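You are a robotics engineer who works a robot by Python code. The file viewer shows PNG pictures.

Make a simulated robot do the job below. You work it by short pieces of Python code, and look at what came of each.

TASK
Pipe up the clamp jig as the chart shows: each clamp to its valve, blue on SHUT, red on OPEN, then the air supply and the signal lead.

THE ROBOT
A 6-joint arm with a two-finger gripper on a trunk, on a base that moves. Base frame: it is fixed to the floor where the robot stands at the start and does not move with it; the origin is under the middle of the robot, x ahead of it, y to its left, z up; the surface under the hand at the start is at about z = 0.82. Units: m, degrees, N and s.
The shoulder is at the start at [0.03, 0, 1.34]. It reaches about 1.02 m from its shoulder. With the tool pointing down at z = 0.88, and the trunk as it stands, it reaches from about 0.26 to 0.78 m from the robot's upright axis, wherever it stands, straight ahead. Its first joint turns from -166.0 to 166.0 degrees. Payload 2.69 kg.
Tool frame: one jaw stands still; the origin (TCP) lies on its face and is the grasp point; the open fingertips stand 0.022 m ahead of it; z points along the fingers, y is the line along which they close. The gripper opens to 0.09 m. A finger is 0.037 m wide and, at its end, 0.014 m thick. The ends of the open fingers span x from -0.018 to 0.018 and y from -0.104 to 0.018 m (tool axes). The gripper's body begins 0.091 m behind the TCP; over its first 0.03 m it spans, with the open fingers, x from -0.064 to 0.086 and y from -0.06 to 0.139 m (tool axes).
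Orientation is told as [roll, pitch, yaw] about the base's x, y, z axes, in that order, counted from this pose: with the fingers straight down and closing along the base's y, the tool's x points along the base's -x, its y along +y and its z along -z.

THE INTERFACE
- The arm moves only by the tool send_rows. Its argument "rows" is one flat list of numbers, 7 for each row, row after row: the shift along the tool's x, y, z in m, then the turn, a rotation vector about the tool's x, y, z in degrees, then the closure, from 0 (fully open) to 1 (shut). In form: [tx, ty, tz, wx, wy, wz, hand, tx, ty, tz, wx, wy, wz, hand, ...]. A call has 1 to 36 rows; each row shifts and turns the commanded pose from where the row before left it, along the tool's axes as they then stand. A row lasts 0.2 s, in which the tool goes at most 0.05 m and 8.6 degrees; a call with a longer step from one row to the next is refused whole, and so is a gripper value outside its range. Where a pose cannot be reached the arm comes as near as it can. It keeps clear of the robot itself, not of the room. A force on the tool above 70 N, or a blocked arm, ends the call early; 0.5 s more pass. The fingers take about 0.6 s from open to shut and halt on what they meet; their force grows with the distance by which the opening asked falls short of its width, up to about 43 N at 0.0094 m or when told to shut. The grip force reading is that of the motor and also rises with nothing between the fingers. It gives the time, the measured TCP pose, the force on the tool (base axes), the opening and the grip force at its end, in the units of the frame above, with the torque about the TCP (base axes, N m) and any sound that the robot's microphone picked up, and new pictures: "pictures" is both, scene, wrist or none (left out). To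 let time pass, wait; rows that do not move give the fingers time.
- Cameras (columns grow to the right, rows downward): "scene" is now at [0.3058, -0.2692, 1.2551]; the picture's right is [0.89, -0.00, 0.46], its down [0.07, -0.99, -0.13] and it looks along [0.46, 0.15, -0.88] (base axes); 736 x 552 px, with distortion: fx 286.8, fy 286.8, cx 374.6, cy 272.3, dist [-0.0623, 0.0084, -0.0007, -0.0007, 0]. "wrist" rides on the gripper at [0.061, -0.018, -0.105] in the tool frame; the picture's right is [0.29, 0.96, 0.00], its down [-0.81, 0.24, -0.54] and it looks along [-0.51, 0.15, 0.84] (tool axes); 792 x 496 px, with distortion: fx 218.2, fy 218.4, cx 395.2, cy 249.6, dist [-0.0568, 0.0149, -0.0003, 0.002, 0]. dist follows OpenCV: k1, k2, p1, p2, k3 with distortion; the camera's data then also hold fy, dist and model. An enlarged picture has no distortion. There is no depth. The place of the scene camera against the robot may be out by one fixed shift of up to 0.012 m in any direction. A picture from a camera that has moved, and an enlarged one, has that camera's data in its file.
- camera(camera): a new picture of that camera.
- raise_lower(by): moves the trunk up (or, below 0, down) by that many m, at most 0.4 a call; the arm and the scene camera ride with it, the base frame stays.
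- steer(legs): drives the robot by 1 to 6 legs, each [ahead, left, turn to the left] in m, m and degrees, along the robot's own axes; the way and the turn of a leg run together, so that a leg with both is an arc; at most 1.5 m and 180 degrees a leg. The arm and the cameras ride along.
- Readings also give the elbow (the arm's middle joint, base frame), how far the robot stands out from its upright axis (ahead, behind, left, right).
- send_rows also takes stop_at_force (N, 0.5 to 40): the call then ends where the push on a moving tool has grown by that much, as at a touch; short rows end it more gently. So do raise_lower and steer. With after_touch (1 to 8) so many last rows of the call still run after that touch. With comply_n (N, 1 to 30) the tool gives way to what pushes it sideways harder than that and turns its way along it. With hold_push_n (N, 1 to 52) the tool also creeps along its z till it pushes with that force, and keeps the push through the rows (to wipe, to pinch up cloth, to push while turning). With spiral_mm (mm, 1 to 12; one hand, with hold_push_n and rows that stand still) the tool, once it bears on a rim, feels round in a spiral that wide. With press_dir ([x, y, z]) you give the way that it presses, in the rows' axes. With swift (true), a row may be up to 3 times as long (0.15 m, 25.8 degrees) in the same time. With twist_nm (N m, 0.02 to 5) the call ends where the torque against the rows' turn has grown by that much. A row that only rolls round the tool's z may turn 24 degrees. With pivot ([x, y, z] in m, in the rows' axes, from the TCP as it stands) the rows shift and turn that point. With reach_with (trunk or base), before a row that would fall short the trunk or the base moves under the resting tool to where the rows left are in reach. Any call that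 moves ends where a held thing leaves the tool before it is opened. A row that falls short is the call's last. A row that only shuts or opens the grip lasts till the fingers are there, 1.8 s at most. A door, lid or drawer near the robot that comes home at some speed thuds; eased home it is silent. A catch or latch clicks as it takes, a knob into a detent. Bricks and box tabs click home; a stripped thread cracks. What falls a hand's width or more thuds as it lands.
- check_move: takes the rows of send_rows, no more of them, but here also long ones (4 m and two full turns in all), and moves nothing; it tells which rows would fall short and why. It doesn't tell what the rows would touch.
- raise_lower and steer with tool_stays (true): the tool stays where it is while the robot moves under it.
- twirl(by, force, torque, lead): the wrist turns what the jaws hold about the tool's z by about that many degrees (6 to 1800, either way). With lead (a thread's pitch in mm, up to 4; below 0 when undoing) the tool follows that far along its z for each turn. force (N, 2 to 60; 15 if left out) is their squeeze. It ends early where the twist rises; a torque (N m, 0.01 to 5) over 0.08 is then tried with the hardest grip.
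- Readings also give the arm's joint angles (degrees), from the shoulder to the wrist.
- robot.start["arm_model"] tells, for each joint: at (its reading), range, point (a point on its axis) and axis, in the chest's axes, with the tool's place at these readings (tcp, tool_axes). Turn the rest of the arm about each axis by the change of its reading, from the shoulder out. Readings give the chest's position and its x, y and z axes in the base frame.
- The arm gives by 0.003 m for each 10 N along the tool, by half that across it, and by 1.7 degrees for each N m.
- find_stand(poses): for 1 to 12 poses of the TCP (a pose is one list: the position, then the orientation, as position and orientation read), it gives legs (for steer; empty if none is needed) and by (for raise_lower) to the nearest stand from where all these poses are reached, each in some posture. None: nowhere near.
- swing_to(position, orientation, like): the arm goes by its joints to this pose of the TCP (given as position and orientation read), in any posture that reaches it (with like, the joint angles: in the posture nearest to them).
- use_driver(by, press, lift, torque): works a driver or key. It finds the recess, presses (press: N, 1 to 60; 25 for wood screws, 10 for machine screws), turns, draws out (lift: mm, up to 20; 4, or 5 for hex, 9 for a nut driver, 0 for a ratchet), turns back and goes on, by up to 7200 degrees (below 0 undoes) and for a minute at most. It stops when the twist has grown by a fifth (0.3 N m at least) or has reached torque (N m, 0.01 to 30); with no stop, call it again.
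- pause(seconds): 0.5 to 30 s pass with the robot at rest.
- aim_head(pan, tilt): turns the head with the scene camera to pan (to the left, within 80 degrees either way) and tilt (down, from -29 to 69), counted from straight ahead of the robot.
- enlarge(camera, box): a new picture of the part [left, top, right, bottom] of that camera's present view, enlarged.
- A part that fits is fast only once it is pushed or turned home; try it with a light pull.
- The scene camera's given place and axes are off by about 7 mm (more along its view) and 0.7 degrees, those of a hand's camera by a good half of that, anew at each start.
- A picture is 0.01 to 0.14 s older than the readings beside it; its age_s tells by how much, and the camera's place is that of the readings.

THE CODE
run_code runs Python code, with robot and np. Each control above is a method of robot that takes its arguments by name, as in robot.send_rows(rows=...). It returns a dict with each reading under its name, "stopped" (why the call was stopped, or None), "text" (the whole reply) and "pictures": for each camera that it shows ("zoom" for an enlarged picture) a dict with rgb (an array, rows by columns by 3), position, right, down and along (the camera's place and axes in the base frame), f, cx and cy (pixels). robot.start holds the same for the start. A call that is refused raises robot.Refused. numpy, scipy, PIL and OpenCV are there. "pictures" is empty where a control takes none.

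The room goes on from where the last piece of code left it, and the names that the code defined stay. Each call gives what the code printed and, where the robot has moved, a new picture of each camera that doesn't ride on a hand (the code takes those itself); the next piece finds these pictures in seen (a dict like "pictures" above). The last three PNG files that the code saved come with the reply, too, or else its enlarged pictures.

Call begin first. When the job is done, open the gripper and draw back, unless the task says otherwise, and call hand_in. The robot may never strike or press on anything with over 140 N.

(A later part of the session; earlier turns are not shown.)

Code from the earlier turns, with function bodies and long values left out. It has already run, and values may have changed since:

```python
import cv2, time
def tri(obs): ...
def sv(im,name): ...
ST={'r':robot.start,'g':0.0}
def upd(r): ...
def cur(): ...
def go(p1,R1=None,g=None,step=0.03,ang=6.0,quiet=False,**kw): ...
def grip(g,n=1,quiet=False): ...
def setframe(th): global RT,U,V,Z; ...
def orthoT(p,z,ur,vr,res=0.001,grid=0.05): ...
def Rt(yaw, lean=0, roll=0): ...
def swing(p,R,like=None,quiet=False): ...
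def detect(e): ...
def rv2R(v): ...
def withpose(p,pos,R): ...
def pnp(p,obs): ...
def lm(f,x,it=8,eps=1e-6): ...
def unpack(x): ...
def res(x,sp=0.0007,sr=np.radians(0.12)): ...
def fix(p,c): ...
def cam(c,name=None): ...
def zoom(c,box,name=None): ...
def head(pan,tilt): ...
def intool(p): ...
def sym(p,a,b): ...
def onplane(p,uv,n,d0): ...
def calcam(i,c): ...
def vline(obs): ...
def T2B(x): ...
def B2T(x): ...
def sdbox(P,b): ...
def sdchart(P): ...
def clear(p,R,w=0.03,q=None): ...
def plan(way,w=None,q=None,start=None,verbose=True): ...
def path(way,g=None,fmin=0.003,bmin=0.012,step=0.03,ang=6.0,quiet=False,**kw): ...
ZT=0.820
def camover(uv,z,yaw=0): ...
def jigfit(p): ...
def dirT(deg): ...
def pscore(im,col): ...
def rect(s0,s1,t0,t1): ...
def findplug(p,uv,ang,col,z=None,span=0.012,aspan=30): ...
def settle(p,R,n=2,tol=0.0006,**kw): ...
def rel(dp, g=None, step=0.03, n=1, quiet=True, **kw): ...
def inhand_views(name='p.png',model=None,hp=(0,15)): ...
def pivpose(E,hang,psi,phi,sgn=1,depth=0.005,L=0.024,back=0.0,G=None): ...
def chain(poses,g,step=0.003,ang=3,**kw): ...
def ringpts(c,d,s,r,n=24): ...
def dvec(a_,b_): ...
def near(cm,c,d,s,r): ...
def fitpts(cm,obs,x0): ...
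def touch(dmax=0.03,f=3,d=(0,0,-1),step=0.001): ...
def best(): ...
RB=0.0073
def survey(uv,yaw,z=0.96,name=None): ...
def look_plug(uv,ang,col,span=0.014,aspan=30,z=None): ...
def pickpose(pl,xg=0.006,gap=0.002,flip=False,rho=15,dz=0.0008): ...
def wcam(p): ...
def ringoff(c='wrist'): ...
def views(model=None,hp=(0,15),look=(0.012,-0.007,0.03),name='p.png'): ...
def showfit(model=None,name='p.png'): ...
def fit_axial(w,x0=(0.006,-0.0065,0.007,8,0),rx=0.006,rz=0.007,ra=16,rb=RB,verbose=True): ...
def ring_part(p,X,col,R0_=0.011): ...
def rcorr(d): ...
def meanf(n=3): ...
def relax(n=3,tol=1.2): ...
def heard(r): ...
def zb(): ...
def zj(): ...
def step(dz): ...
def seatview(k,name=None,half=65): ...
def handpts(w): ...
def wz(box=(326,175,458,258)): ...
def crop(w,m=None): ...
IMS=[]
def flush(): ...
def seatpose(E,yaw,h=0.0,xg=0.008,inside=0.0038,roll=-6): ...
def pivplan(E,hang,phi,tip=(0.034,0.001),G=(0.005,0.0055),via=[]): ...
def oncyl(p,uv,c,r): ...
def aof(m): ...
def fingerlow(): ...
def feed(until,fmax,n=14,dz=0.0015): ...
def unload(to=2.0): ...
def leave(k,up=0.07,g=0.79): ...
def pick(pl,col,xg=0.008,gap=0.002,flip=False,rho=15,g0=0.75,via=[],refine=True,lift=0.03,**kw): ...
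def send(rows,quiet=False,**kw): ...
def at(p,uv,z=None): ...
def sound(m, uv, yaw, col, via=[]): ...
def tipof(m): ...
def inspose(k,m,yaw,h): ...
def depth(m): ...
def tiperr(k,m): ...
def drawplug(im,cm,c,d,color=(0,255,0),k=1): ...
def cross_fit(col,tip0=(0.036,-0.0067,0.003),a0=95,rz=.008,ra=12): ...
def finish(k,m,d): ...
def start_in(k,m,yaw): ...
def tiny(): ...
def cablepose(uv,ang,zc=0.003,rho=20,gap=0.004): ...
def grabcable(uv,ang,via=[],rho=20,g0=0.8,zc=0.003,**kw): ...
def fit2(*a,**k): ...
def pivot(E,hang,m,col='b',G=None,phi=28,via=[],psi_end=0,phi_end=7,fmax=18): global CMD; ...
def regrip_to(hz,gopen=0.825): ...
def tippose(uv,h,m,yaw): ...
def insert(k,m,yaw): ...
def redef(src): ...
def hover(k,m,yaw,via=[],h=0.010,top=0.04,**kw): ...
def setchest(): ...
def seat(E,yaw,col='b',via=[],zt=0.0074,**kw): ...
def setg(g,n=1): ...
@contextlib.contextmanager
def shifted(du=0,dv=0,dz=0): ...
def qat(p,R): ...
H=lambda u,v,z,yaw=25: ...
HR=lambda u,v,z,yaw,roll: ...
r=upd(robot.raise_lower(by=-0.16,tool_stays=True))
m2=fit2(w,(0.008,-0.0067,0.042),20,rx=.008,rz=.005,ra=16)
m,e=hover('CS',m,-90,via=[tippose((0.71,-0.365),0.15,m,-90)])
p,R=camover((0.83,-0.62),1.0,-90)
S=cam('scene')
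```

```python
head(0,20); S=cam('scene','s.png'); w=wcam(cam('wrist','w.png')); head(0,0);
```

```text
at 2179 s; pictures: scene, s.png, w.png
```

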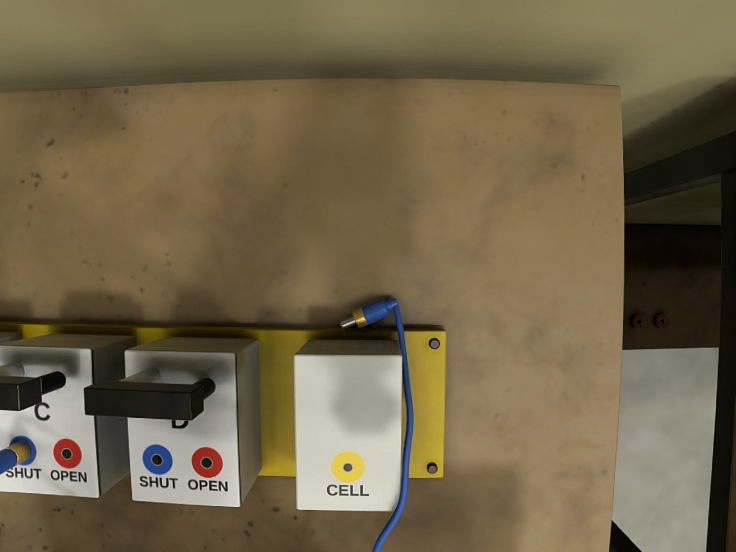

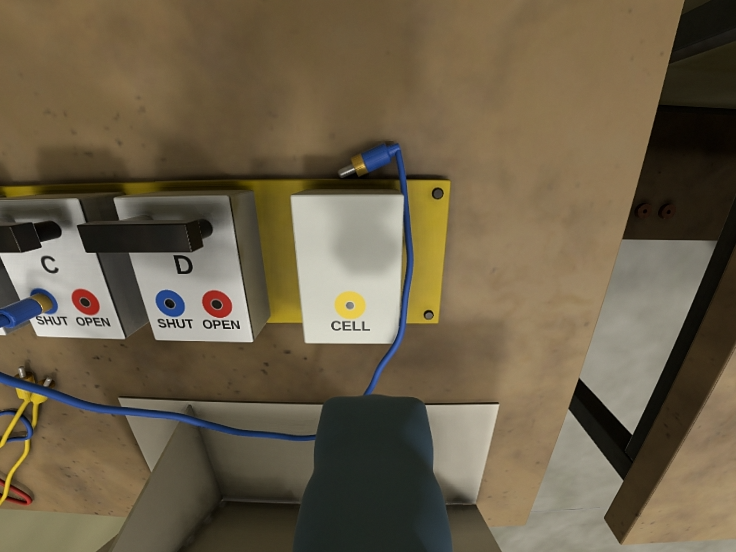

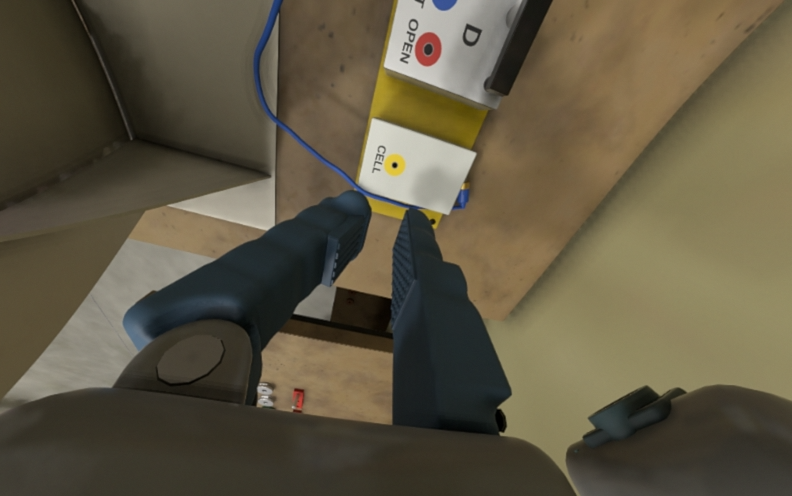

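```python
def dens(P,n=20):
    P=np.array(P,float); return np.vstack([P[i]+(P[i+1]-P[i])*np.linspace(0,1,n,endpoint=False)[:,None] for i in range(len(P)-1)]+[P[-1:]])
def cable3(pa,A,pb,B):
    B=dens(B)
    for a in A:
        best=None
        for b in B:
            X,e=tri([(pa,np.array(a,float)),(pb,b)]); err=np.linalg.norm(e[0])+np.linalg.norm(e[1])
            if 0.80<X[2]<1.2 and (best is None or err<best[0]): best=(err,X)
        print(a,np.round(B2T(best[1]),3),round(best[0],1))
cable3(w,[(412,207),(385,199),(358,188),(330,166),(300,141),(275,118),(260,92),(257,65),(266,35),(278,3)],S,[(398,150),(403,180),(409,225),(410,260),(405,295),(402,330),(392,352),(378,370),(368,393),(345,425),(318,437),(260,433),(200,422),(150,414),(90,407),(40,390),(0,378)])
```

```text
(412, 207) [ 0.74  -0.642  0.865] 0.3
(385, 199) [ 0.706 -0.638  0.875] 0.1
(358, 188) [ 0.744 -0.59   1.089] nan
(330, 166) [ 0.762 -0.568  1.198] nan
(300, 141) [ 0.766 -0.578  1.144] nan
(275, 118) [ 0.578 -0.593  0.86 ] 0.0
(260, 92) [ 0.563 -0.574  0.859] 0.2
(257, 65) [ 0.8   -0.583  1.18 ] nan
(266, 35) [ 0.809 -0.587  1.2  ] nan
(278, 3) [ 0.8   -0.592  1.191] nan
at 2179 s; pictures: none, as the robot has not moved
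```

```python
def cable3(pa,A,pb,B,zr=(0.81,1.05)):
    B=dens(B); out=[]
    for a in A:
        best=None
        for b in B:
            X,e=tri([(pa,np.array(a,float)),(pb,b)]); err=np.linalg.norm(e[0])+np.linalg.norm(e[1])
            if np.isfinite(err) and zr[0]<X[2]<zr[1] and (best is None or err<best[0]): best=(err,X)
        if best: print(a,np.round(B2T(best[1]),3),round(best[0],1)); out.append(B2T(best[1]))
    return np.array(out)
C=cable3(w,[(412,207),(385,199),(358,188),(344,177),(330,166),(300,141),(275,118),(260,92),(257,65),(266,35),(278,3)],S,[(398,150),(403,180),(409,225),(410,260),(405,295),(402,330),(392,352),(378,370),(368,393),(345,425),(318,437),(260,433),(200,422),(150,414),(90,407),(40,390),(0,378)])
R=Rt(-178,12); p=T2B((0.645,-0.622,0.868))-R@np.array([0,-0.008,0.005])
via=[(T2B((0.73,-0.62,1.03)),Rt(-135)),(T2B((0.68,-0.62,1.0)),R)]
s=plan(via+[(p+[0,0,0.06],R),(p,R),(p+0.06*U+[0,0,0.025],R)],w=0.025); print(s['chart'])
```

```text
(412, 207) [ 0.74  -0.642  0.865] 0.3
(385, 199) [ 0.706 -0.638  0.875] 0.1
(358, 188) [ 0.676 -0.631  0.886] 0.6
(344, 177) [ 0.656 -0.632  0.858] 0.0
(330, 166) [ 0.633 -0.632  0.832] 0.0
(300, 141) [ 0.588 -0.617  0.814] 0.0
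(275, 118) [ 0.578 -0.593  0.86 ] 0.0
(260, 92) [ 0.563 -0.574  0.859] 0.2
(257, 65) [ 0.563 -0.554  0.863] 0.4
(266, 35) [ 0.576 -0.532  0.873] 0.4
(278, 3) [ 0.588 -0.512  0.881] 1.3
plan: fingers {'CELLb': -0.005, 'plate': 0.019} body {'chart': 0.051, 'CELLb': 0.076} lim 12 q5 53 jump 5 err 0.0001 [ 22  54   0  75  -5  62 160]
0.05123349700493489
at 2179 s; pictures: none, as the robot has not moved
```

```python
path(via+[(p+[0,0,0.09],R)],g=0.72,step=0.015,ang=6)
head(0,25); S=cam('scene','s.png'); w=wcam(cam('wrist','w.png')); head(0,0);
```

```text
plan: fingers {'chart': 0.067, 'CELLb': 0.068} body {'chart': 0.056, 'barD': 0.148} lim 13 q5 58 jump 5 err 0.0001 [ 24  41   0  88  -6  61 158]
clock: 2183.6 | position: [0.489, -0.7579, 0.9621] | orientation: [-0.4, -11.7, 169.6] | force: [0.1, 0.8, -0.3] | wrist_torque: [-0.02, 0.0, 0.02] | width: 0.025 | gripper_force: 0.0 | joint angles: [23.7, 40.6, 0.0, 89.4, -5.6, 60.6, 157.7] | joints allow a turn about the tool's z of: [10.0, -330.0] | stops so far: 1, the hardest at 102 N
at 2186 s; pictures: scene, s.png, w.png
```

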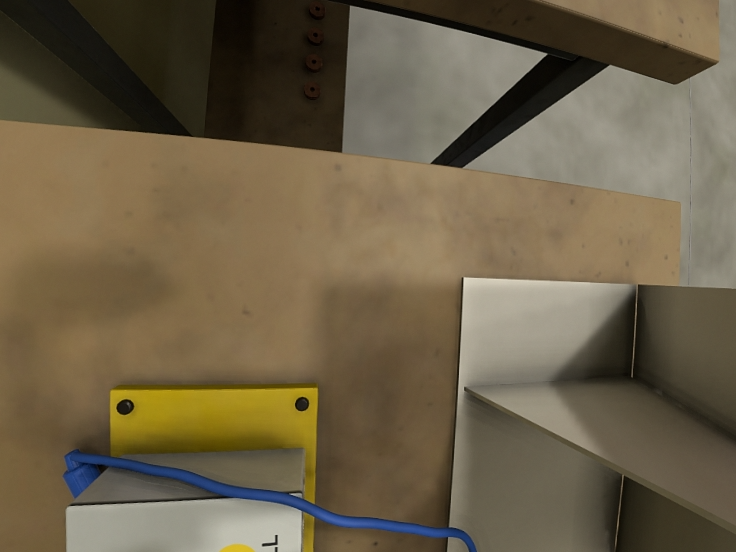

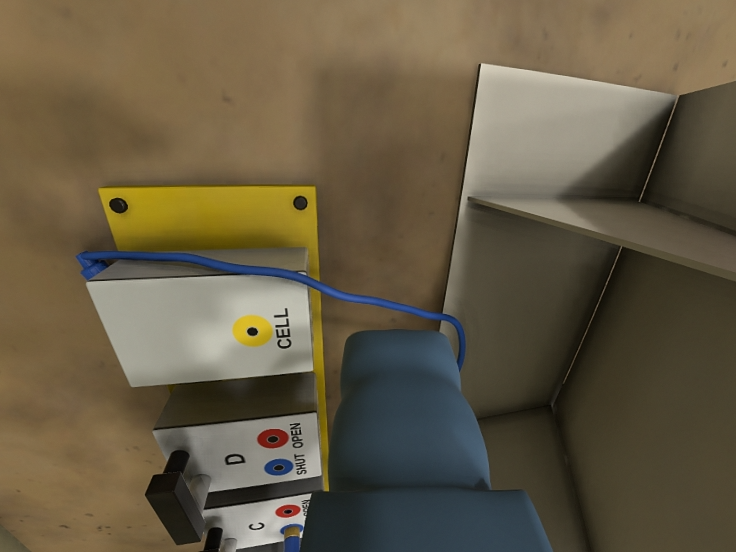

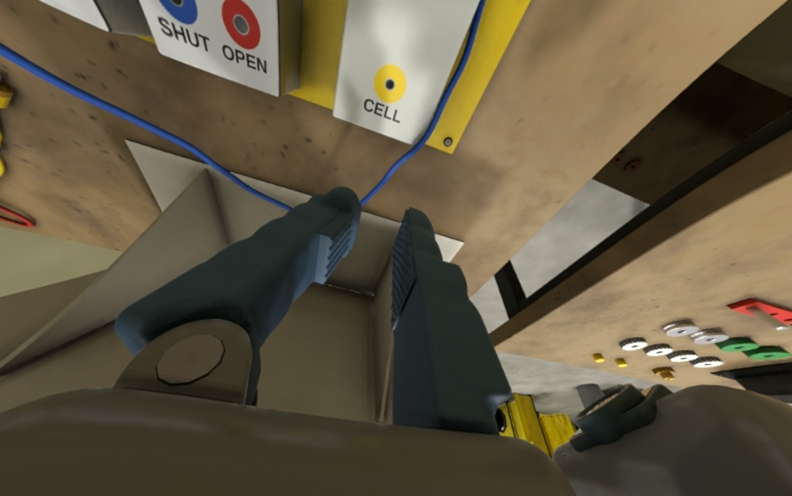

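```python
C=cable3(w,[(470,45),(440,110),(425,140),(408,156),(392,169),(378,187),(363,202)],S,[(85,257),(130,257),(190,258),(240,269),(290,275),(315,285),(340,296),(380,302),(415,312),(450,318),(461,330),(462,360)])
```

```text
(470, 45) [ 0.74  -0.642  0.862] 0.8
(440, 110) [ 0.701 -0.639  0.873] 0.4
(425, 140) [ 0.68  -0.636  0.877] 0.4
(408, 156) [ 0.664 -0.628  0.878] 0.0
(392, 169) [ 0.649 -0.62   0.875] 0.4
(378, 187) [ 0.628 -0.613  0.873] 0.7
(363, 202) [ 0.606 -0.604  0.872] 0.6
at 2186 s; pictures: none, as the robot has not moved
```

```python
R=Rt(-182,10); p=T2B((0.640,-0.617,0.874))-R@np.array([0,-0.011,0.004])
path([(p+[0,0,0.04],R),(p,R)],step=0.008,ang=3,stop_at_force=4)
IMS.append(crop(wz((316,160,468,255))))
grip(1.0,2,quiet=True); print(ST['r']['width'],ST['r']['gripper_force']); IMS.append(crop(wz((316,160,468,255))))
assert ST['r']['width']>0.0005
path([(p+[0,0,0.026]-0.012*V,R),(p+[0,0,0.026]-0.012*V+0.065*U,R)],step=0.006,fmin=0.001,stop_at_force=4)
flush(); cam('wrist','w.png');
```

```text
plan: fingers {'CELLb': 0.011, 'plate': 0.026} body {'chart': 0.041, 'CELLb': 0.084} lim 10 q5 50 jump 2 err 0.0000 [ 24  47   0  92  -5  50 162]
clock: 2190.0 | position: [0.4874, -0.7529, 0.8759] | orientation: [0.1, -10.0, 165.1] | force: [-0.8, -0.6, 0.4] | wrist_torque: [0.0, 0.04, -0.01] | width: 0.025 | gripper_force: 0.1 | joint angles: [23.9, 47.2, 0.0, 92.5, -4.9, 49.6, 162.3] | joints allow a turn about the tool's z of: [10.0, -330.0] | stops so far: 1, the hardest at 102 N
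0.0026 42.8
plan: fingers {'CELLb': 0.012, 'plate': 0.038} body {'chart': 0.043, 'CELLb': 0.096} lim 10 q5 51 jump 3 err 0.0000 [ 23  52   0  76  -4  61 162]
clock: 2195.2 | position: [0.5478, -0.779, 0.9022] | orientation: [0.1, -10.1, 165.1] | force: [0.1, -0.3, 0.2] | wrist_torque: [0.01, 0.0, -0.02] | width: 0.0026 | gripper_force: 42.7 | joint angles: [22.7, 52.1, 0.0, 76.8, -4.0, 60.4, 162.3] | joints allow a turn about the tool's z of: [10.0, -330.0] | stops so far: 1, the hardest at 102 N
at 2195 s; pictures: scene, p.png, w.png
```

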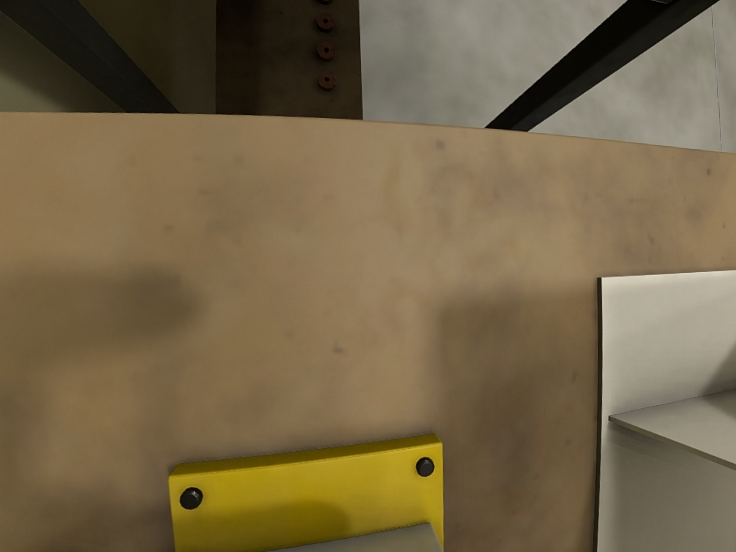

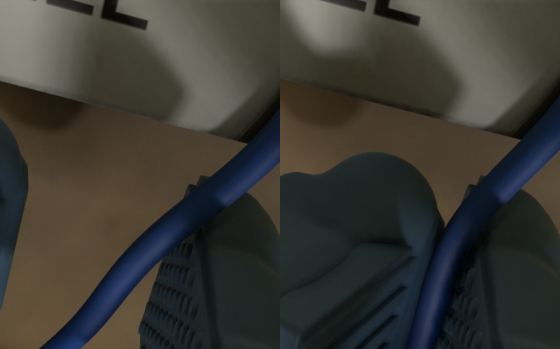

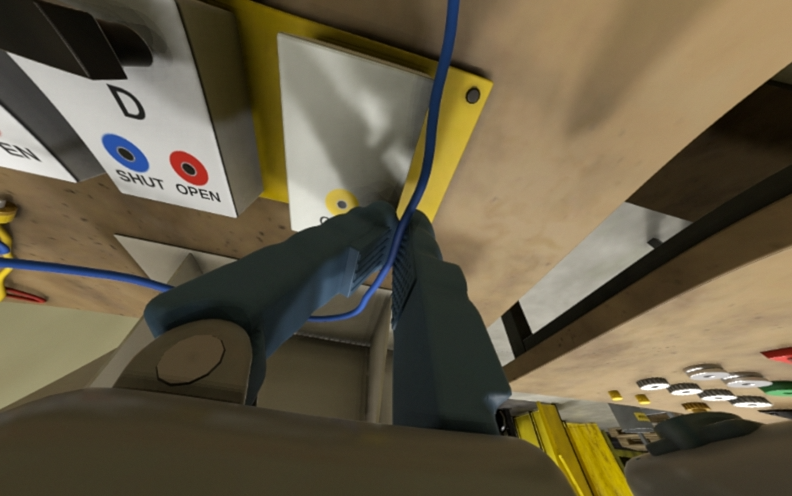

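```python
head(30,25); S=cam('scene','s.png'); head(0,0);
```

```text
at 2198 s; pictures: scene, s.png
```

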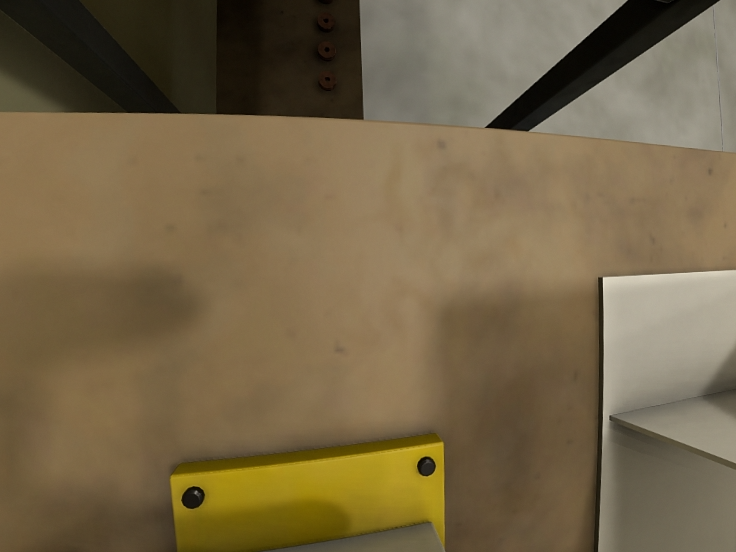

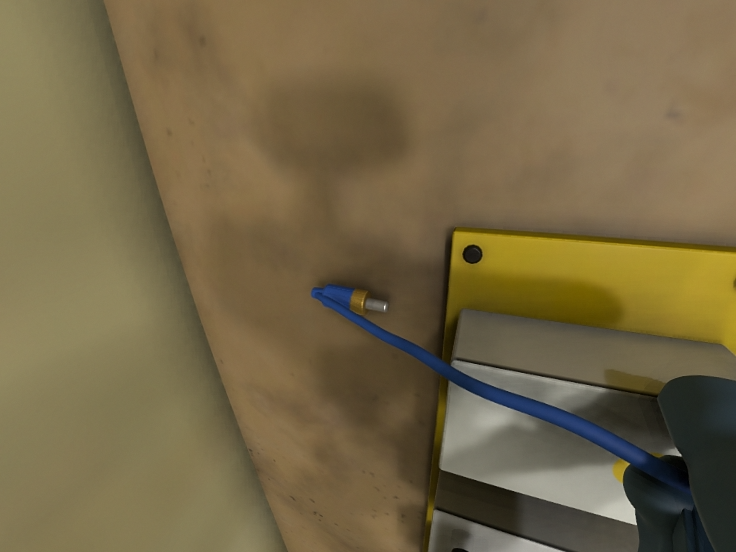

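```python
t,R=cur()
path([(T2B((0.725,-0.60,0.935)),R),(T2B((0.735,-0.53,0.945)),R)],step=0.006,stop_at_force=4)
head(30,25); S=cam('scene','s.png');
```

```text
plan: fingers {'CELLb': 0.014, 'barD': 0.015} body {'chart': 0.103, 'barD': 0.106} lim 1 q5 62 jump 1 err 0.0000 [ 13  48   0  77  -2  64 171]
Traceback (most recent call last):
  File "code202", line 2, in <module>
    path([(T2B((0.725,-0.60,0.935)),R),(T2B((0.735,-0.53,0.945)),R)],step=0.006,stop_at_force=4)
    ~~~~^^^^^^^^^^^^^^^^^^^^^^^^^^^^^^^^^^^^^^^^^^^^^^^^^^^^^^^^^^^^^^^^^^^^^^^^^^^^^^^^^^^^^^^^
  File "code26", line 61, in path
    raise RuntimeError('path refused by my check')
RuntimeError: path refused by my check
at 2198 s; pictures: none, as the robot has not moved
```

```python
path([(T2B((0.725,-0.60,0.935)),Rt(-178,10)),(T2B((0.735,-0.53,0.945)),Rt(-174,10))],step=0.006,stop_at_force=4)
S=cam('scene')
```

```text
plan: fingers {'barD': 0.014, 'CELLb': 0.014} body {'chart': 0.103, 'barD': 0.106} lim 8 q5 61 jump 1 err 0.0000 [ 13  48   0  77  -3  64 164]
clock: 2203.4 | position: [0.5997, -0.678, 0.9454] | orientation: [-0.2, -10.3, 173.4] | force: [0.4, -0.3, -0.7] | wrist_torque: [-0.01, 0.01, 0.01] | width: 0.0026 | gripper_force: 43.2 | joint angles: [12.5, 47.9, 0.0, 77.8, -3.3, 64.0, 163.7] | joints allow a turn about the tool's z of: [0.0, -330.0] | stops so far: 1, the hardest at 102 N
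at 2204 s; pictures: scene
```

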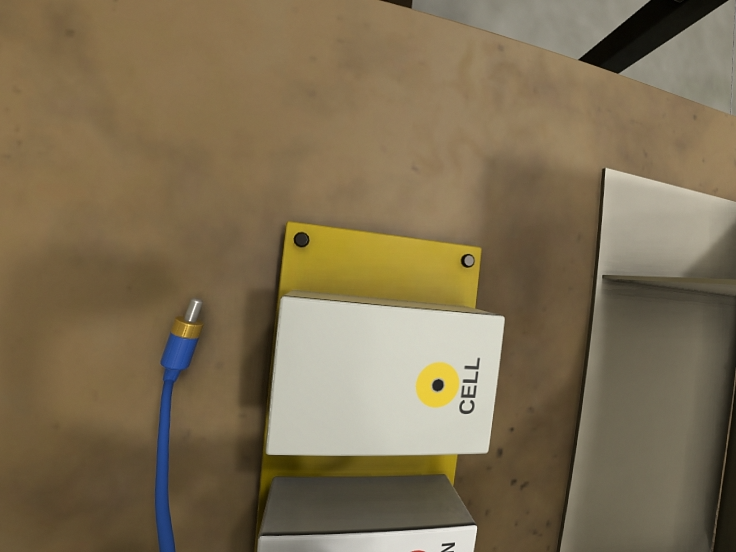

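```python
path([(T2B((0.728,-0.548,0.93)),Rt(-175,10))],step=0.006,stop_at_force=4)
grip(0.8,3,quiet=True); rel([0,0,0.09],step=0.012); head(0,0)
path([(T2B((0.74,-0.56,1.04)),Rt(-130)),camover((0.84,-0.59),1.02,-90)],step=0.02,ang=6)
S=cam('scene'); sv(orthoT(S,ZT+RB,(0.6,0.95),(-0.8,-0.4),0.0005),'p.png')
```

```text
plan: fingers {'barD': 0.013, 'CELLb': 0.035} body {'barD': 0.098, 'CELLb': 0.103} lim 9 q5 62 jump 1 err 0.0000 [ 14  49   0  78  -4  62 163]
clock: 2204.9 | position: [0.5889, -0.696, 0.9296] | orientation: [-0.1, -9.9, 172.4] | force: [-0.2, 0.1, -0.2] | wrist_torque: [0.02, 0.0, -0.01] | width: 0.0026 | gripper_force: 42.9 | joint angles: [14.3, 48.8, 0.0, 78.8, -3.7, 61.7, 163.2] | joints allow a turn about the tool's z of: [10.0, -330.0] | stops so far: 1, the hardest at 102 N
plan: fingers {'barD': 0.09, 'chart': 0.109} body {'chart': 0.121, 'wall': 0.145} lim 14 q5 59 jump 5 err 0.0000 [20 38  0 83  0 59 71]
clock: 2212.7 | position: [0.5742, -0.7352, 1.0193] | orientation: [0.1, -0.2, -102.6] | force: [0.2, 0.1, 0.1] | wrist_torque: [0.01, 0.0, -0.02] | width: 0.0177 | gripper_force: 0.0 | joint angles: [19.2, 37.6, 0.0, 84.1, -0.1, 58.0, 71.1] | joints allow a turn about the tool's z of: [100.0, -240.0] | stops so far: 1, the hardest at 102 N
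at 2213 s; pictures: scene, p.png
```

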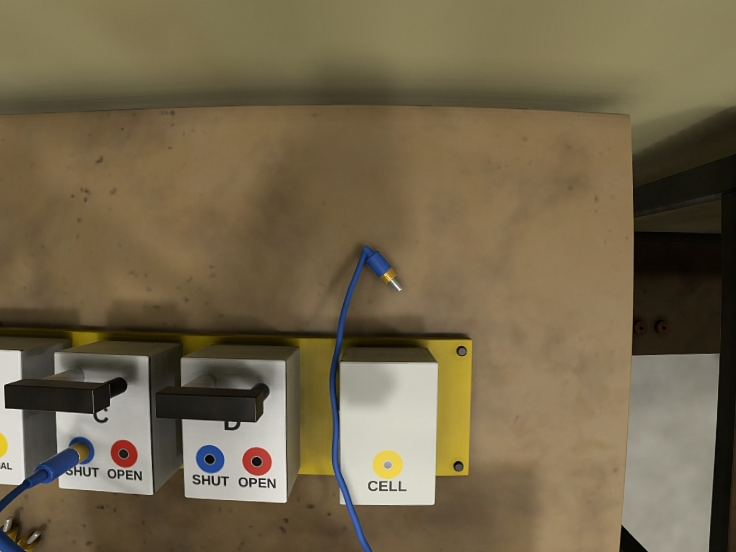

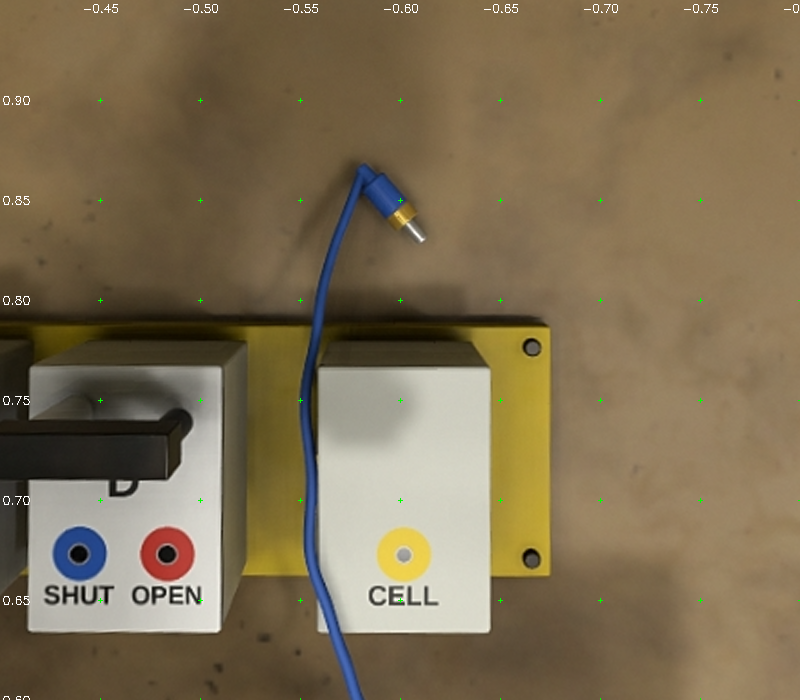

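```python
pl=look_plug((0.849,-0.595),-141,'b',span=0.006,aspan=20); print({k:v for k,v in pl.items() if k!='im'})
head(-50,0)
p,R=pickpose(pl,-0.016,0.003,False,2); p=p+[0,0,0.0015]
R2=Rt(pl['ang']+180+35,0,2); p2=p-0.026*Rt(pl['ang']+180+17)[:,1]-0.005*R[:,0]
via=[(T2B((0.76,-0.58,1.04)),Rt(-30)),(T2B((0.82,-0.60,1.0)),R)]
s=plan(via+[(p+[0,0,0.06],R),(p,R),(p2,R2)],w=0.035); print(s['chart'])
assert s['chart']>0.035
path(via+[(p+[0,0,0.06],R),(p+[0,0,0.02],R)],g=0.62,step=0.015,quiet=True)
e=p-cur()[0]; rel([e[0],e[1],-0.004]); r=rel([0,0,-0.024],step=0.001,stop_at_force=2.5); print(r['stopped'],(cur()[0]-p).round(4)); IMS.append(crop(wz((316,160,468,255))))
rel([0,0,0.0012]); t=cur()[0]; go(p2-p+t,R2,step=0.003,ang=3,stop_at_force=5,quiet=True); IMS.append(crop(wz((316,160,468,255))))
rel(R2[:,1]*0.002+[0,0,0.03],step=0.006); flush(); cam('wrist','w.png');
```

```text
{'uv': array([ 0.8488, -0.5952]), 'ang': -139.0324279891168, 'score': np.float64(0.9291147589683533), 'z': 0.828}
plan: fingers {'table': 0.002, 'plate': 0.02} body {'barD': 0.009, 'chart': 0.03} lim 35 q5 59 jump 5 err 0.0001 [ 18  76   0  37   0  70 -93]
0.02976682507214959
Traceback (most recent call last):
  File "code205", line 7, in <module>
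    assert s['chart']>0.035
           ^^^^^^^^^^^^^^^^
AssertionError
at 2214 s; pictures: scene, 2313_zoom.png
```

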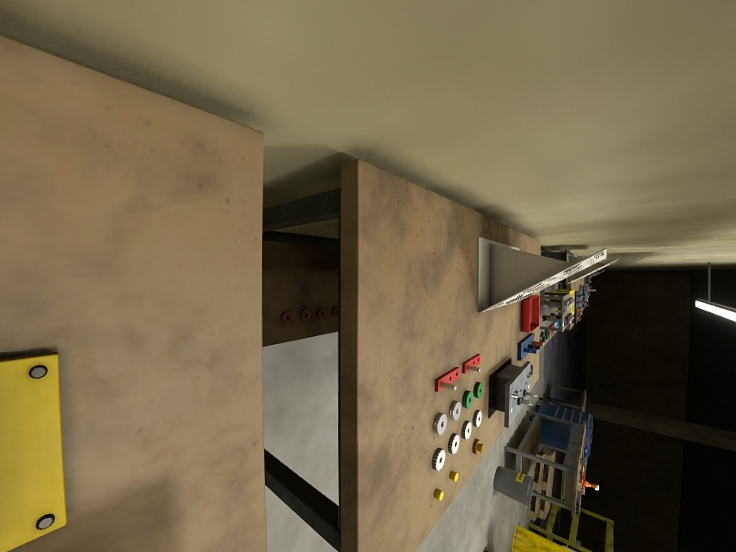

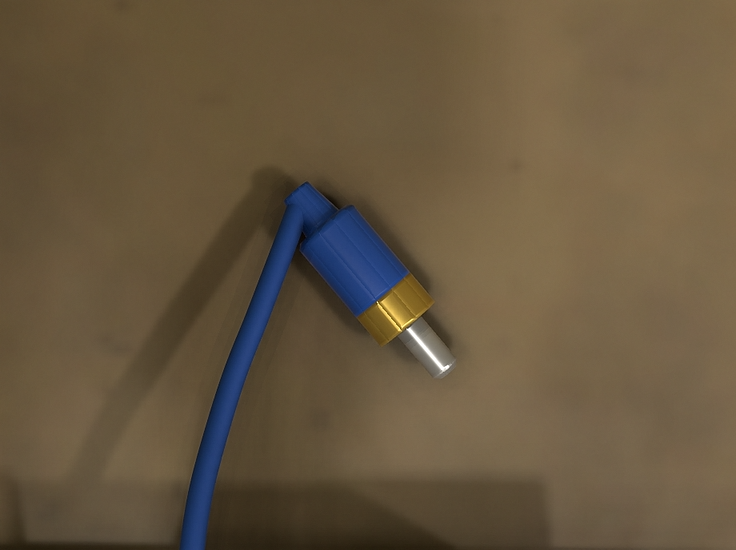

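```python
r=upd(robot.steer(legs=[[0.018,-0.12,0]],tool_stays=True)); print(r['stopped']); setchest()
r=upd(robot.raise_lower(by=0.03,tool_stays=True))
head(0,0); pl=look_plug(pl['uv'],pl['ang'],'b',span=0.004,aspan=10); print({k:v for k,v in pl.items() if k!='im'})
head(-75,0)
p,R=pickpose(pl,-0.016,0.003,False,2); p=p+[0,0,0.0015]
R2=Rt(pl['ang']+180+35,0,2); p2=p-0.026*Rt(pl['ang']+180+17)[:,1]-0.005*R[:,0]
via=[(T2B((0.76,-0.58,1.04)),Rt(-30)),(T2B((0.82,-0.60,1.0)),R)]
s=plan(via+[(p+[0,0,0.06],R),(p,R),(p2,R2)],w=0.035); print(s['chart'])
assert s['chart']>0.035 and s['b']>0.012
path(via+[(p+[0,0,0.06],R),(p+[0,0,0.02],R)],g=0.62,step=0.015,quiet=True)
e=p-cur()[0]; rel([e[0],e[1],-0.004]); r=rel([0,0,-0.024],step=0.001,stop_at_force=2.5); print(r['stopped'],(cur()[0]-p).round(4)); IMS.append(crop(wz((316,160,468,255))))
rel([0,0,0.0012]); t=cur()[0]; go(p2-p+t,R2,step=0.003,ang=3,stop_at_force=5,quiet=True); IMS.append(crop(wz((316,160,468,255))))
rel(R2[:,1]*0.002+[0,0,0.03],step=0.006); flush(); cam('wrist','w.png');
```

```text
None
base [ 0.123 -0.514] -12.0
{'uv': array([ 0.8502, -0.595 ]), 'ang': -138.8959727053636, 'score': np.float64(0.9311524629592896), 'z': 0.828}
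plan: fingers {'table': 0.002, 'plate': 0.021} body {'barD': 0.042, 'barC': 0.064} lim 50 q5 50 jump 5 err 0.0001 [  9  68   0  57   0  57 -84]
0.09382932304499253
stopped in row 21: the force on the tool changed by as much as was asked; the commanded pose now lies on the row's line, as far along as the tool got [-0.0019  0.0031 -0.0031]
at 2239 s; pictures: scene, p.png, w.png
```

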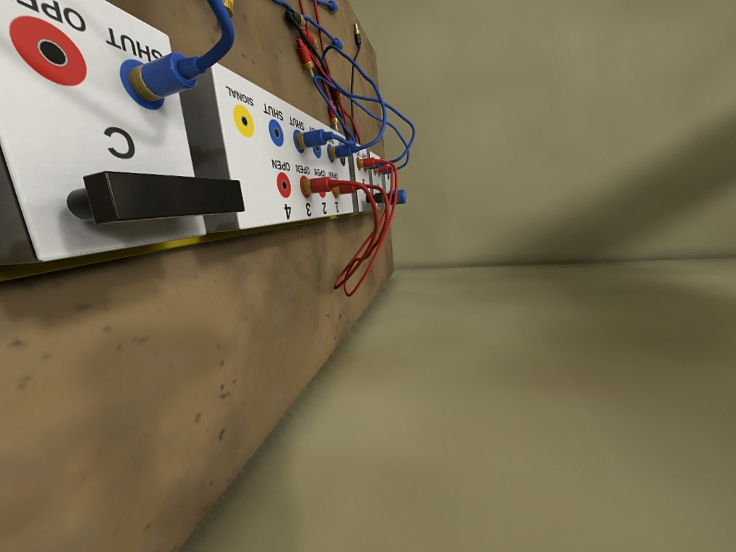

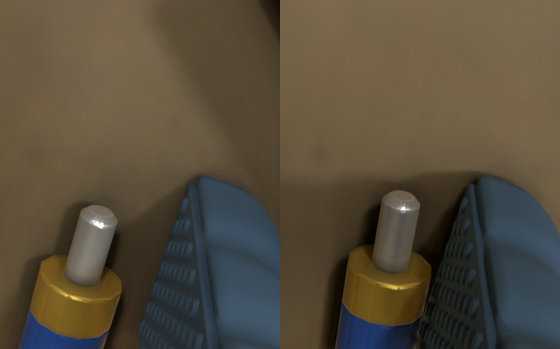

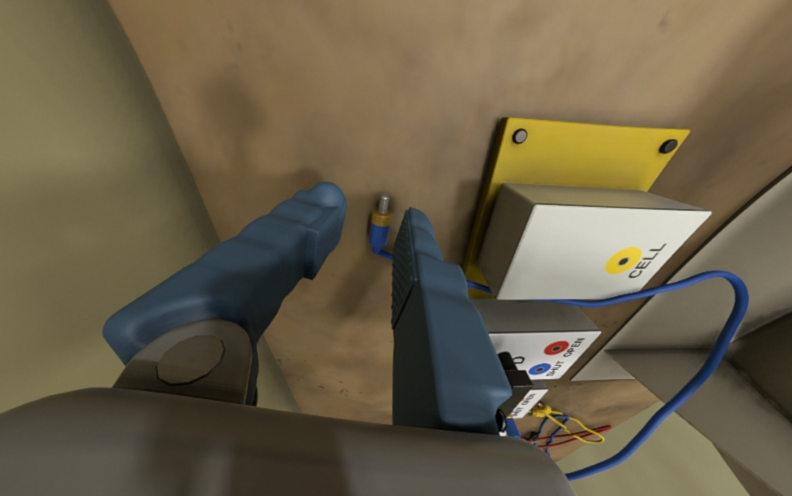

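```python
w=wcam(zoom('wrist',[300,150,470,300])); W=wcam(cam('wrist')); a=at(W,(380,226)); b=at(W,(385,200)); ang=np.degrees(np.arctan2(*(b-a)[::-1])); print(a,ang)
pl=findplug(w,a,ang,'b',span=0.006,aspan=20); print({k:v for k,v in pl.items() if k!='im'})
pl['uv']=pl['uv']+0.0022*np.array([np.cos(np.radians(pl['ang'])),np.sin(np.radians(pl['ang']))])
p,R=pickpose(pl,0.008,0.002,False,7); s=plan([(p+[0,0,0.08],R),(p,R)],w=0.0225); print(s['chart']); assert s['chart']>0.04
pick(pl,'b',xg=0.008,rho=7); flush(); cam('wrist','w.png');
```

```text
[ 0.8644 -0.5966] -99.10715094261015
{'uv': array([ 0.8649, -0.5926]), 'ang': -96.15119151748888, 'score': np.float64(0.9348004460334778), 'z': 0.828}
plan: fingers {'table': 0.001, 'plate': 0.051} body {'barD': 0.049, 'wall': 0.07} lim 44 q5 61 jump 4 err 0.0000 [  7  72   0  49   0  65 -90]
0.08143418235593963
plan: fingers {'table': 0.001, 'plate': 0.051} body {'barD': 0.049, 'wall': 0.07} lim 46 q5 65 jump 1 err 0.0000 [  7  72   0  49   0  65 -90]
wrist re-find: side -1.0 along 1.0 ang -0.2 score 0.94
touch height over the bench 0.0048
Traceback (most recent call last):
  File "code207", line 5, in <module>
    pick(pl,'b',xg=0.008,rho=7); flush(); cam('wrist','w.png');
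    ~~~~^^^^^^^^^^^^^^^^^^^^^^^
  File "code83", line 19, in pick
    if abs(h)>0.0035: flush(); raise RuntimeError('touch off')
                               ^^^^^^^^^^^^^^^^^^^^^^^^^^^^^^^
RuntimeError: touch off
at 2245 s; pictures: scene, p.png
```

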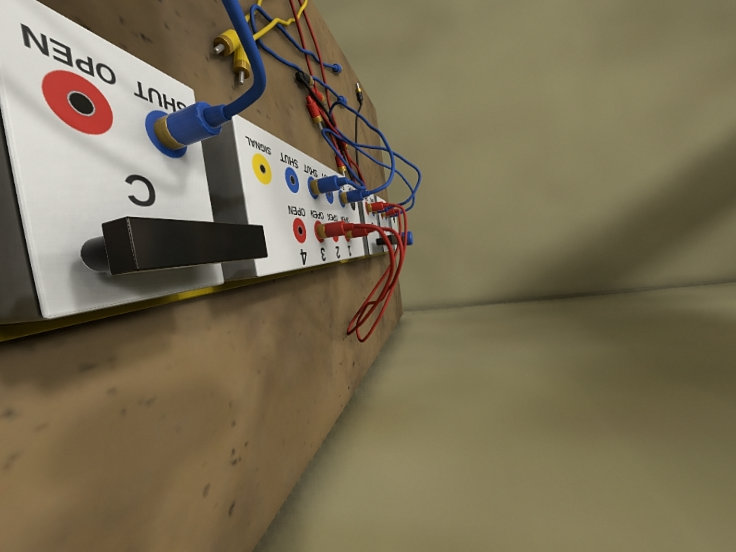

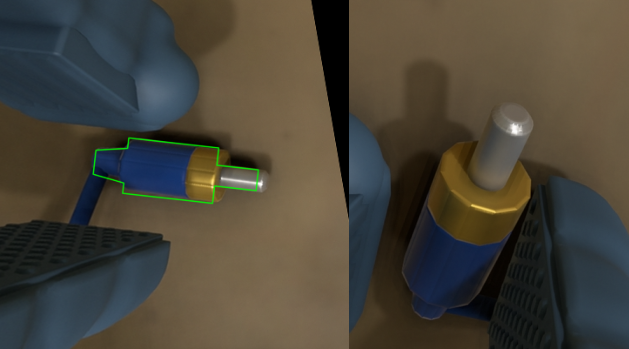

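```python
redef('''def wplug(uv,ang,col,span=0.008,aspan=20):
    W=wcam(cam('wrist')); u,v=proj(W,T2B((*uv,ZT+RB))); w=wcam(zoom('wrist',[u-90,v-75,u+90,v+75]))
    pl=findplug(w,uv,ang,col,span=span,aspan=aspan); a=np.radians(pl['ang']); pl['uv']=pl['uv']+0.0022*np.array([np.cos(a),np.sin(a)])
    print({k:v for k,v in pl.items() if k!='im'}); return pl
def nudge(pl,turn=35,push=0.024,g=0.62,via=[]):
    p,R=pickpose(pl,-0.016,0.003,False,2); p=p+[0,0,0.0015]
    R2=Rt(pl['ang']+180+turn,0,2); p2=p-push*Rt(pl['ang']+180+turn/2)[:,1]-0.005*R[:,0]
    s=plan(via+[(p+[0,0,0.04],R),(p,R),(p2,R2)],w=0.09*(1-g)); assert s['chart']>0.03 and s['b']>0.01 and s['f']>-0.001 and s['lim']>2
    path(via+[(p+[0,0,0.04],R),(p+[0,0,0.02],R)],g=g,step=0.015,quiet=True)
    e=p-cur()[0]; rel([e[0],e[1],-0.004]); r=rel([0,0,-0.024],step=0.001,stop_at_force=2.5); print(bool(r['stopped']),(cur()[0]-p).round(4))
    rel([0,0,0.0012]); t=cur()[0]; go(p2-p+t,R2,step=0.003,ang=3,stop_at_force=5,quiet=True); IMS.append(crop(wz((316,160,468,255))))
    rel(R2[:,1]*0.002+[0,0,0.03],step=0.006)
''')
rel([0,0,0.03],step=0.006)
pl=wplug(pl['uv'],pl['ang'],'b')
nudge(pl)
pl=wplug(pl['uv']+[0.008,0.003],pl['ang']+35,'b',span=0.012,aspan=30); IMS.append(cv2.resize(pl['im'],(349,349))); flush()
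```

```text
{'uv': array([ 0.8648, -0.5974]), 'ang': -98.3392477602948, 'score': np.float64(0.9427374601364136), 'z': 0.828}
plan: fingers {'table': 0.002, 'plate': 0.047} body {'barD': 0.042, 'wall': 0.071} lim 47 q5 56 jump 5 err 0.0001 [   7   71    0   50   -1   60 -123]
True [-0.0001  0.0011 -0.002 ]
{'uv': array([ 0.8783, -0.588 ]), 'ang': -66.77629636141187, 'score': np.float64(0.9405273199081421), 'z': 0.828}
at 2262 s; pictures: scene, p.png
```

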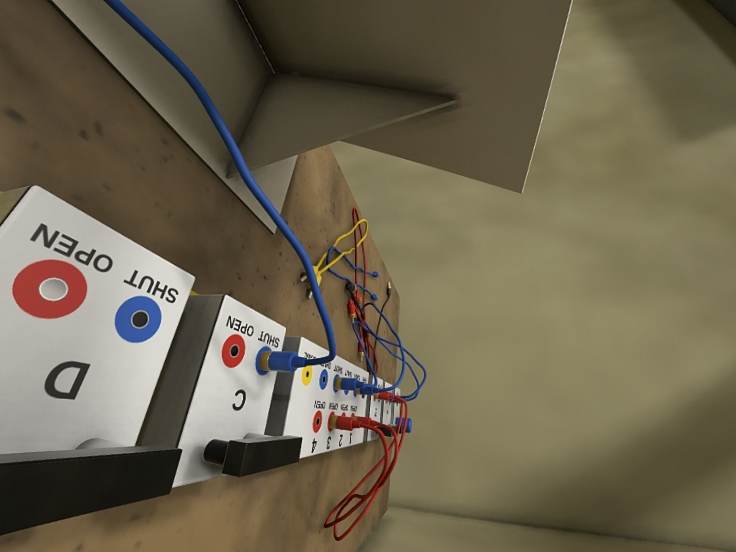

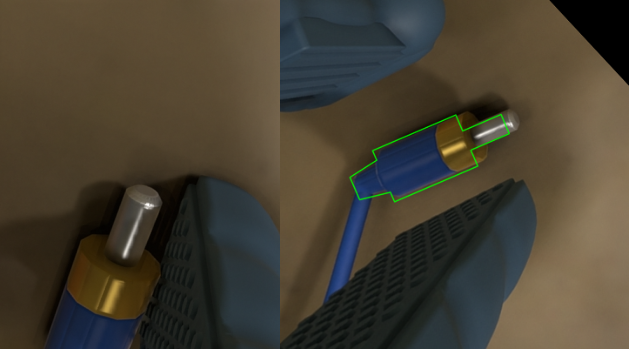

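```python
p,R=pickpose(pl,0.0075,0.002,False,7); s=plan([(p+[0,0,0.08],R),(p,R)],w=0.0225); assert s['chart']>0.04
pick(pl,'b',xg=0.0075,rho=7)
t,R=cur()
path([(t+[0,0,0.08],R),(T2B((0.83,-0.55,1.04)),Rt(90)),(T2B((0.83,-0.50,1.10)),Rt(20,10)),(T2B((0.84,-0.38,1.05)),Rt(-30,5)),(T2B((0.82,-0.29,0.97)),Rt(-90))],step=0.012,ang=5)
head(0,0); flush(); cam('wrist','w.png');
```

```text
plan: fingers {'table': 0.001, 'plate': 0.059} body {'barD': 0.053, 'wall': 0.062} lim 44 q5 64 jump 3 err 0.0000 [   5   73    0   46   -3   66 -116]
plan: fingers {'table': 0.001, 'plate': 0.059} body {'barD': 0.053, 'wall': 0.062} lim 44 q5 66 jump 1 err 0.0000 [   5   73    0   46   -3   66 -116]
wrist re-find: side 0.7 along 0.0 ang -0.2 score 0.95
touch height over the bench -0.0015
width 0.0113 0.0113 40.2
plan: fingers {'table': 0.043, 'barC': 0.064} body {'wall': 0.028, 'barD': 0.094} lim 42 q5 56 jump 6 err 0.0000 [-18  55   0  64   0  61 108]
clock: 2285.0 | position: [0.7368, -0.4611, 0.9683] | orientation: [0.0, 0.1, -102.3] | force: [1.0, -0.3, -0.8] | wrist_torque: [-0.03, -0.02, -0.02] | width: 0.0115 | gripper_force: 40.3 | joint angles: [-17.9, 54.6, 0.0, 64.5, 0.0, 60.7, 108.0] | joints allow a turn about the tool's z of: [60.0, -280.0] | stops so far: 1, the hardest at 102 N
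at 2287 s; pictures: scene, p.png, w.png
```

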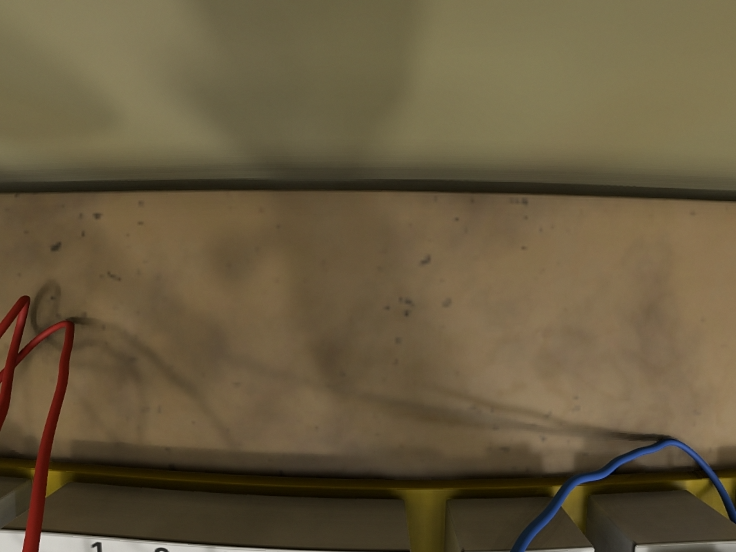

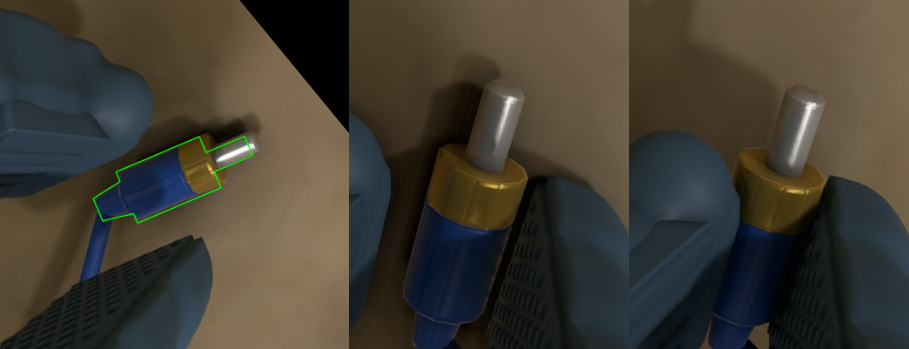

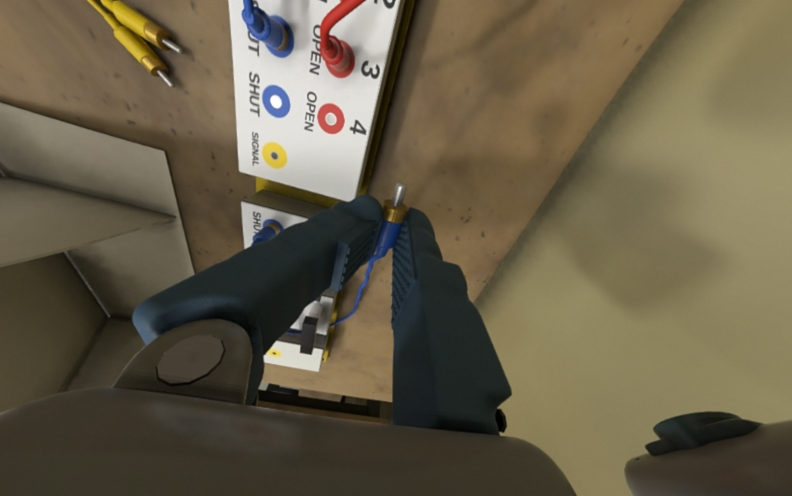

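```python
head(-35,25); cam('scene','s.png'); zoom('scene',[250,170,550,395],'z.png'); head(0,0);
```

```text
at 2290 s; pictures: scene, s.png, z.png
```

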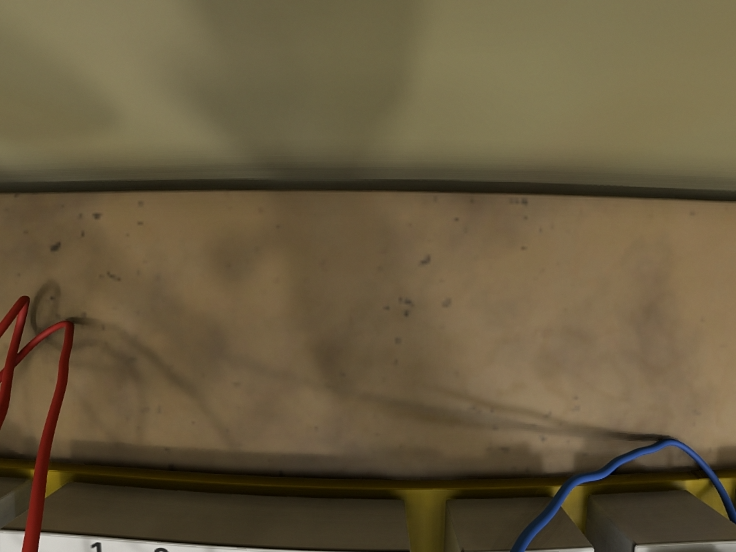

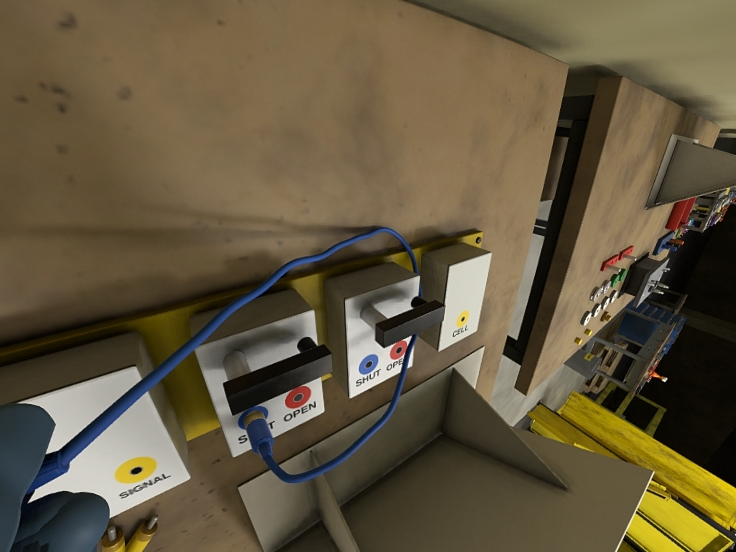

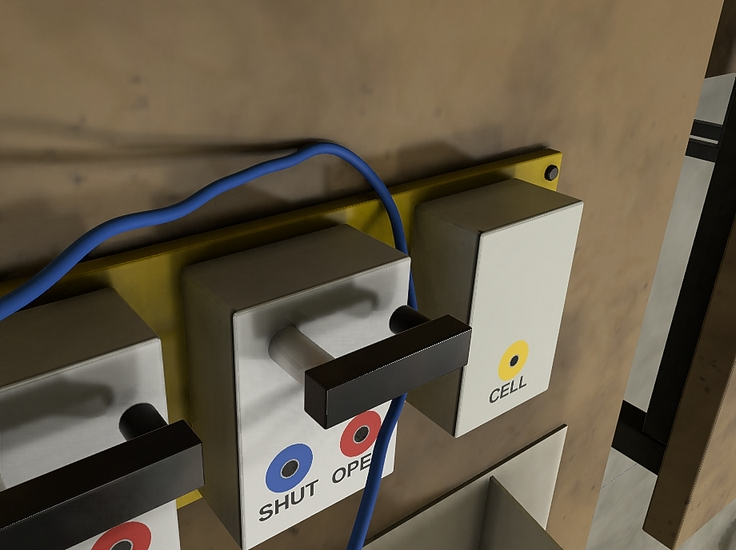

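```python
p,Rs=seatpose((0.7825,-0.282),-90,0.008,xg=0.007,roll=-2)
m=seat((0.7825,-0.282),-90,'b',top=0,via=[(p+0.03*U+[0,0,0.03],Rs),(p+0.03*U+[0,0,0.004],Rs)],xg=0.007,roll=-2)
head(-50,0); t,R=cur()
m=pivot((0.7825,-0.275),180,m,'b',phi=27,via=[(t+0.025*U+[0,0,0.02],R)])
m=sound(m,(0.760,-0.288),0,'b'); head(0,0); flush(); cam('wrist','w.png');
```

```text
plan: fingers {'Vb': -0.0, 'plate': 0.032} body {'barC': 0.064, 'plugO3': 0.071} lim 60 q5 52 jump 1 err 0.0000 [-18  58   0  71   1  52 108]
seat: contact at plug depth 14.2 mm side err [-1.2  0.8]
[g1.000 zc 14.2 F 1 w 11.5 N 40] [g1.000 zc 14.1 F 5 w 11.5 N 40] [g1.000 zc 14.1 F 8 w 11.5 N 40] [g0.866 zc 10.0 F -0 w 13.8 N 10] [g0.866 zc 8.1 F 3 w 13.8 N 10] [g0.866 zc 8.0 F 5 w 13.8 N 10] [g0.866 zc 7.8 F 7 w 13.8 N 10] [g0.866 zc 7.6 F 11 w 13.8 N 10] [g0.866 zc 6.3 F 12 w 13.8 N 10]
width 0.013 40.1
in hand: middle [ 6.2 -6.7  6.6] a 90.9 b 0.0 tip [32.2 -6.7  6.1] score 0.88
plan: fingers {'Vb': 0.003, 'barC': 0.024} body {'plugO3': 0.046, 'plugS3': 0.048} lim 50 q5 15 jump 15 err 0.0000 [-21  53   0  79  -4  41  24]
pivot: psi0 62 start err [ 1.1 -0.7 -1.2] face met 1.1 mm late 
force 9.9 [9.7, -2.0, -1.7] 0.0138 19.2
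  mid err [ 4.1  1.3 -0.4]
force 5.1 [4.8, -1.9, 0.3] 0.0137 18.3
in hand: middle [ 0.2 -6.5 10. ] a 18.9 b -0.4 tip [ 8.6 -6.7 34.6] score 0.72
0.0137 17.9
tip depth by touch 35.5 finger over box 10.6
in hand: middle [-0.5 -6.3 11.2] a 20.8 b -0.2 tip [ 8.8 -6.4 35.5] score 0.68
at 2343 s; pictures: scene, p.png, w.png
```

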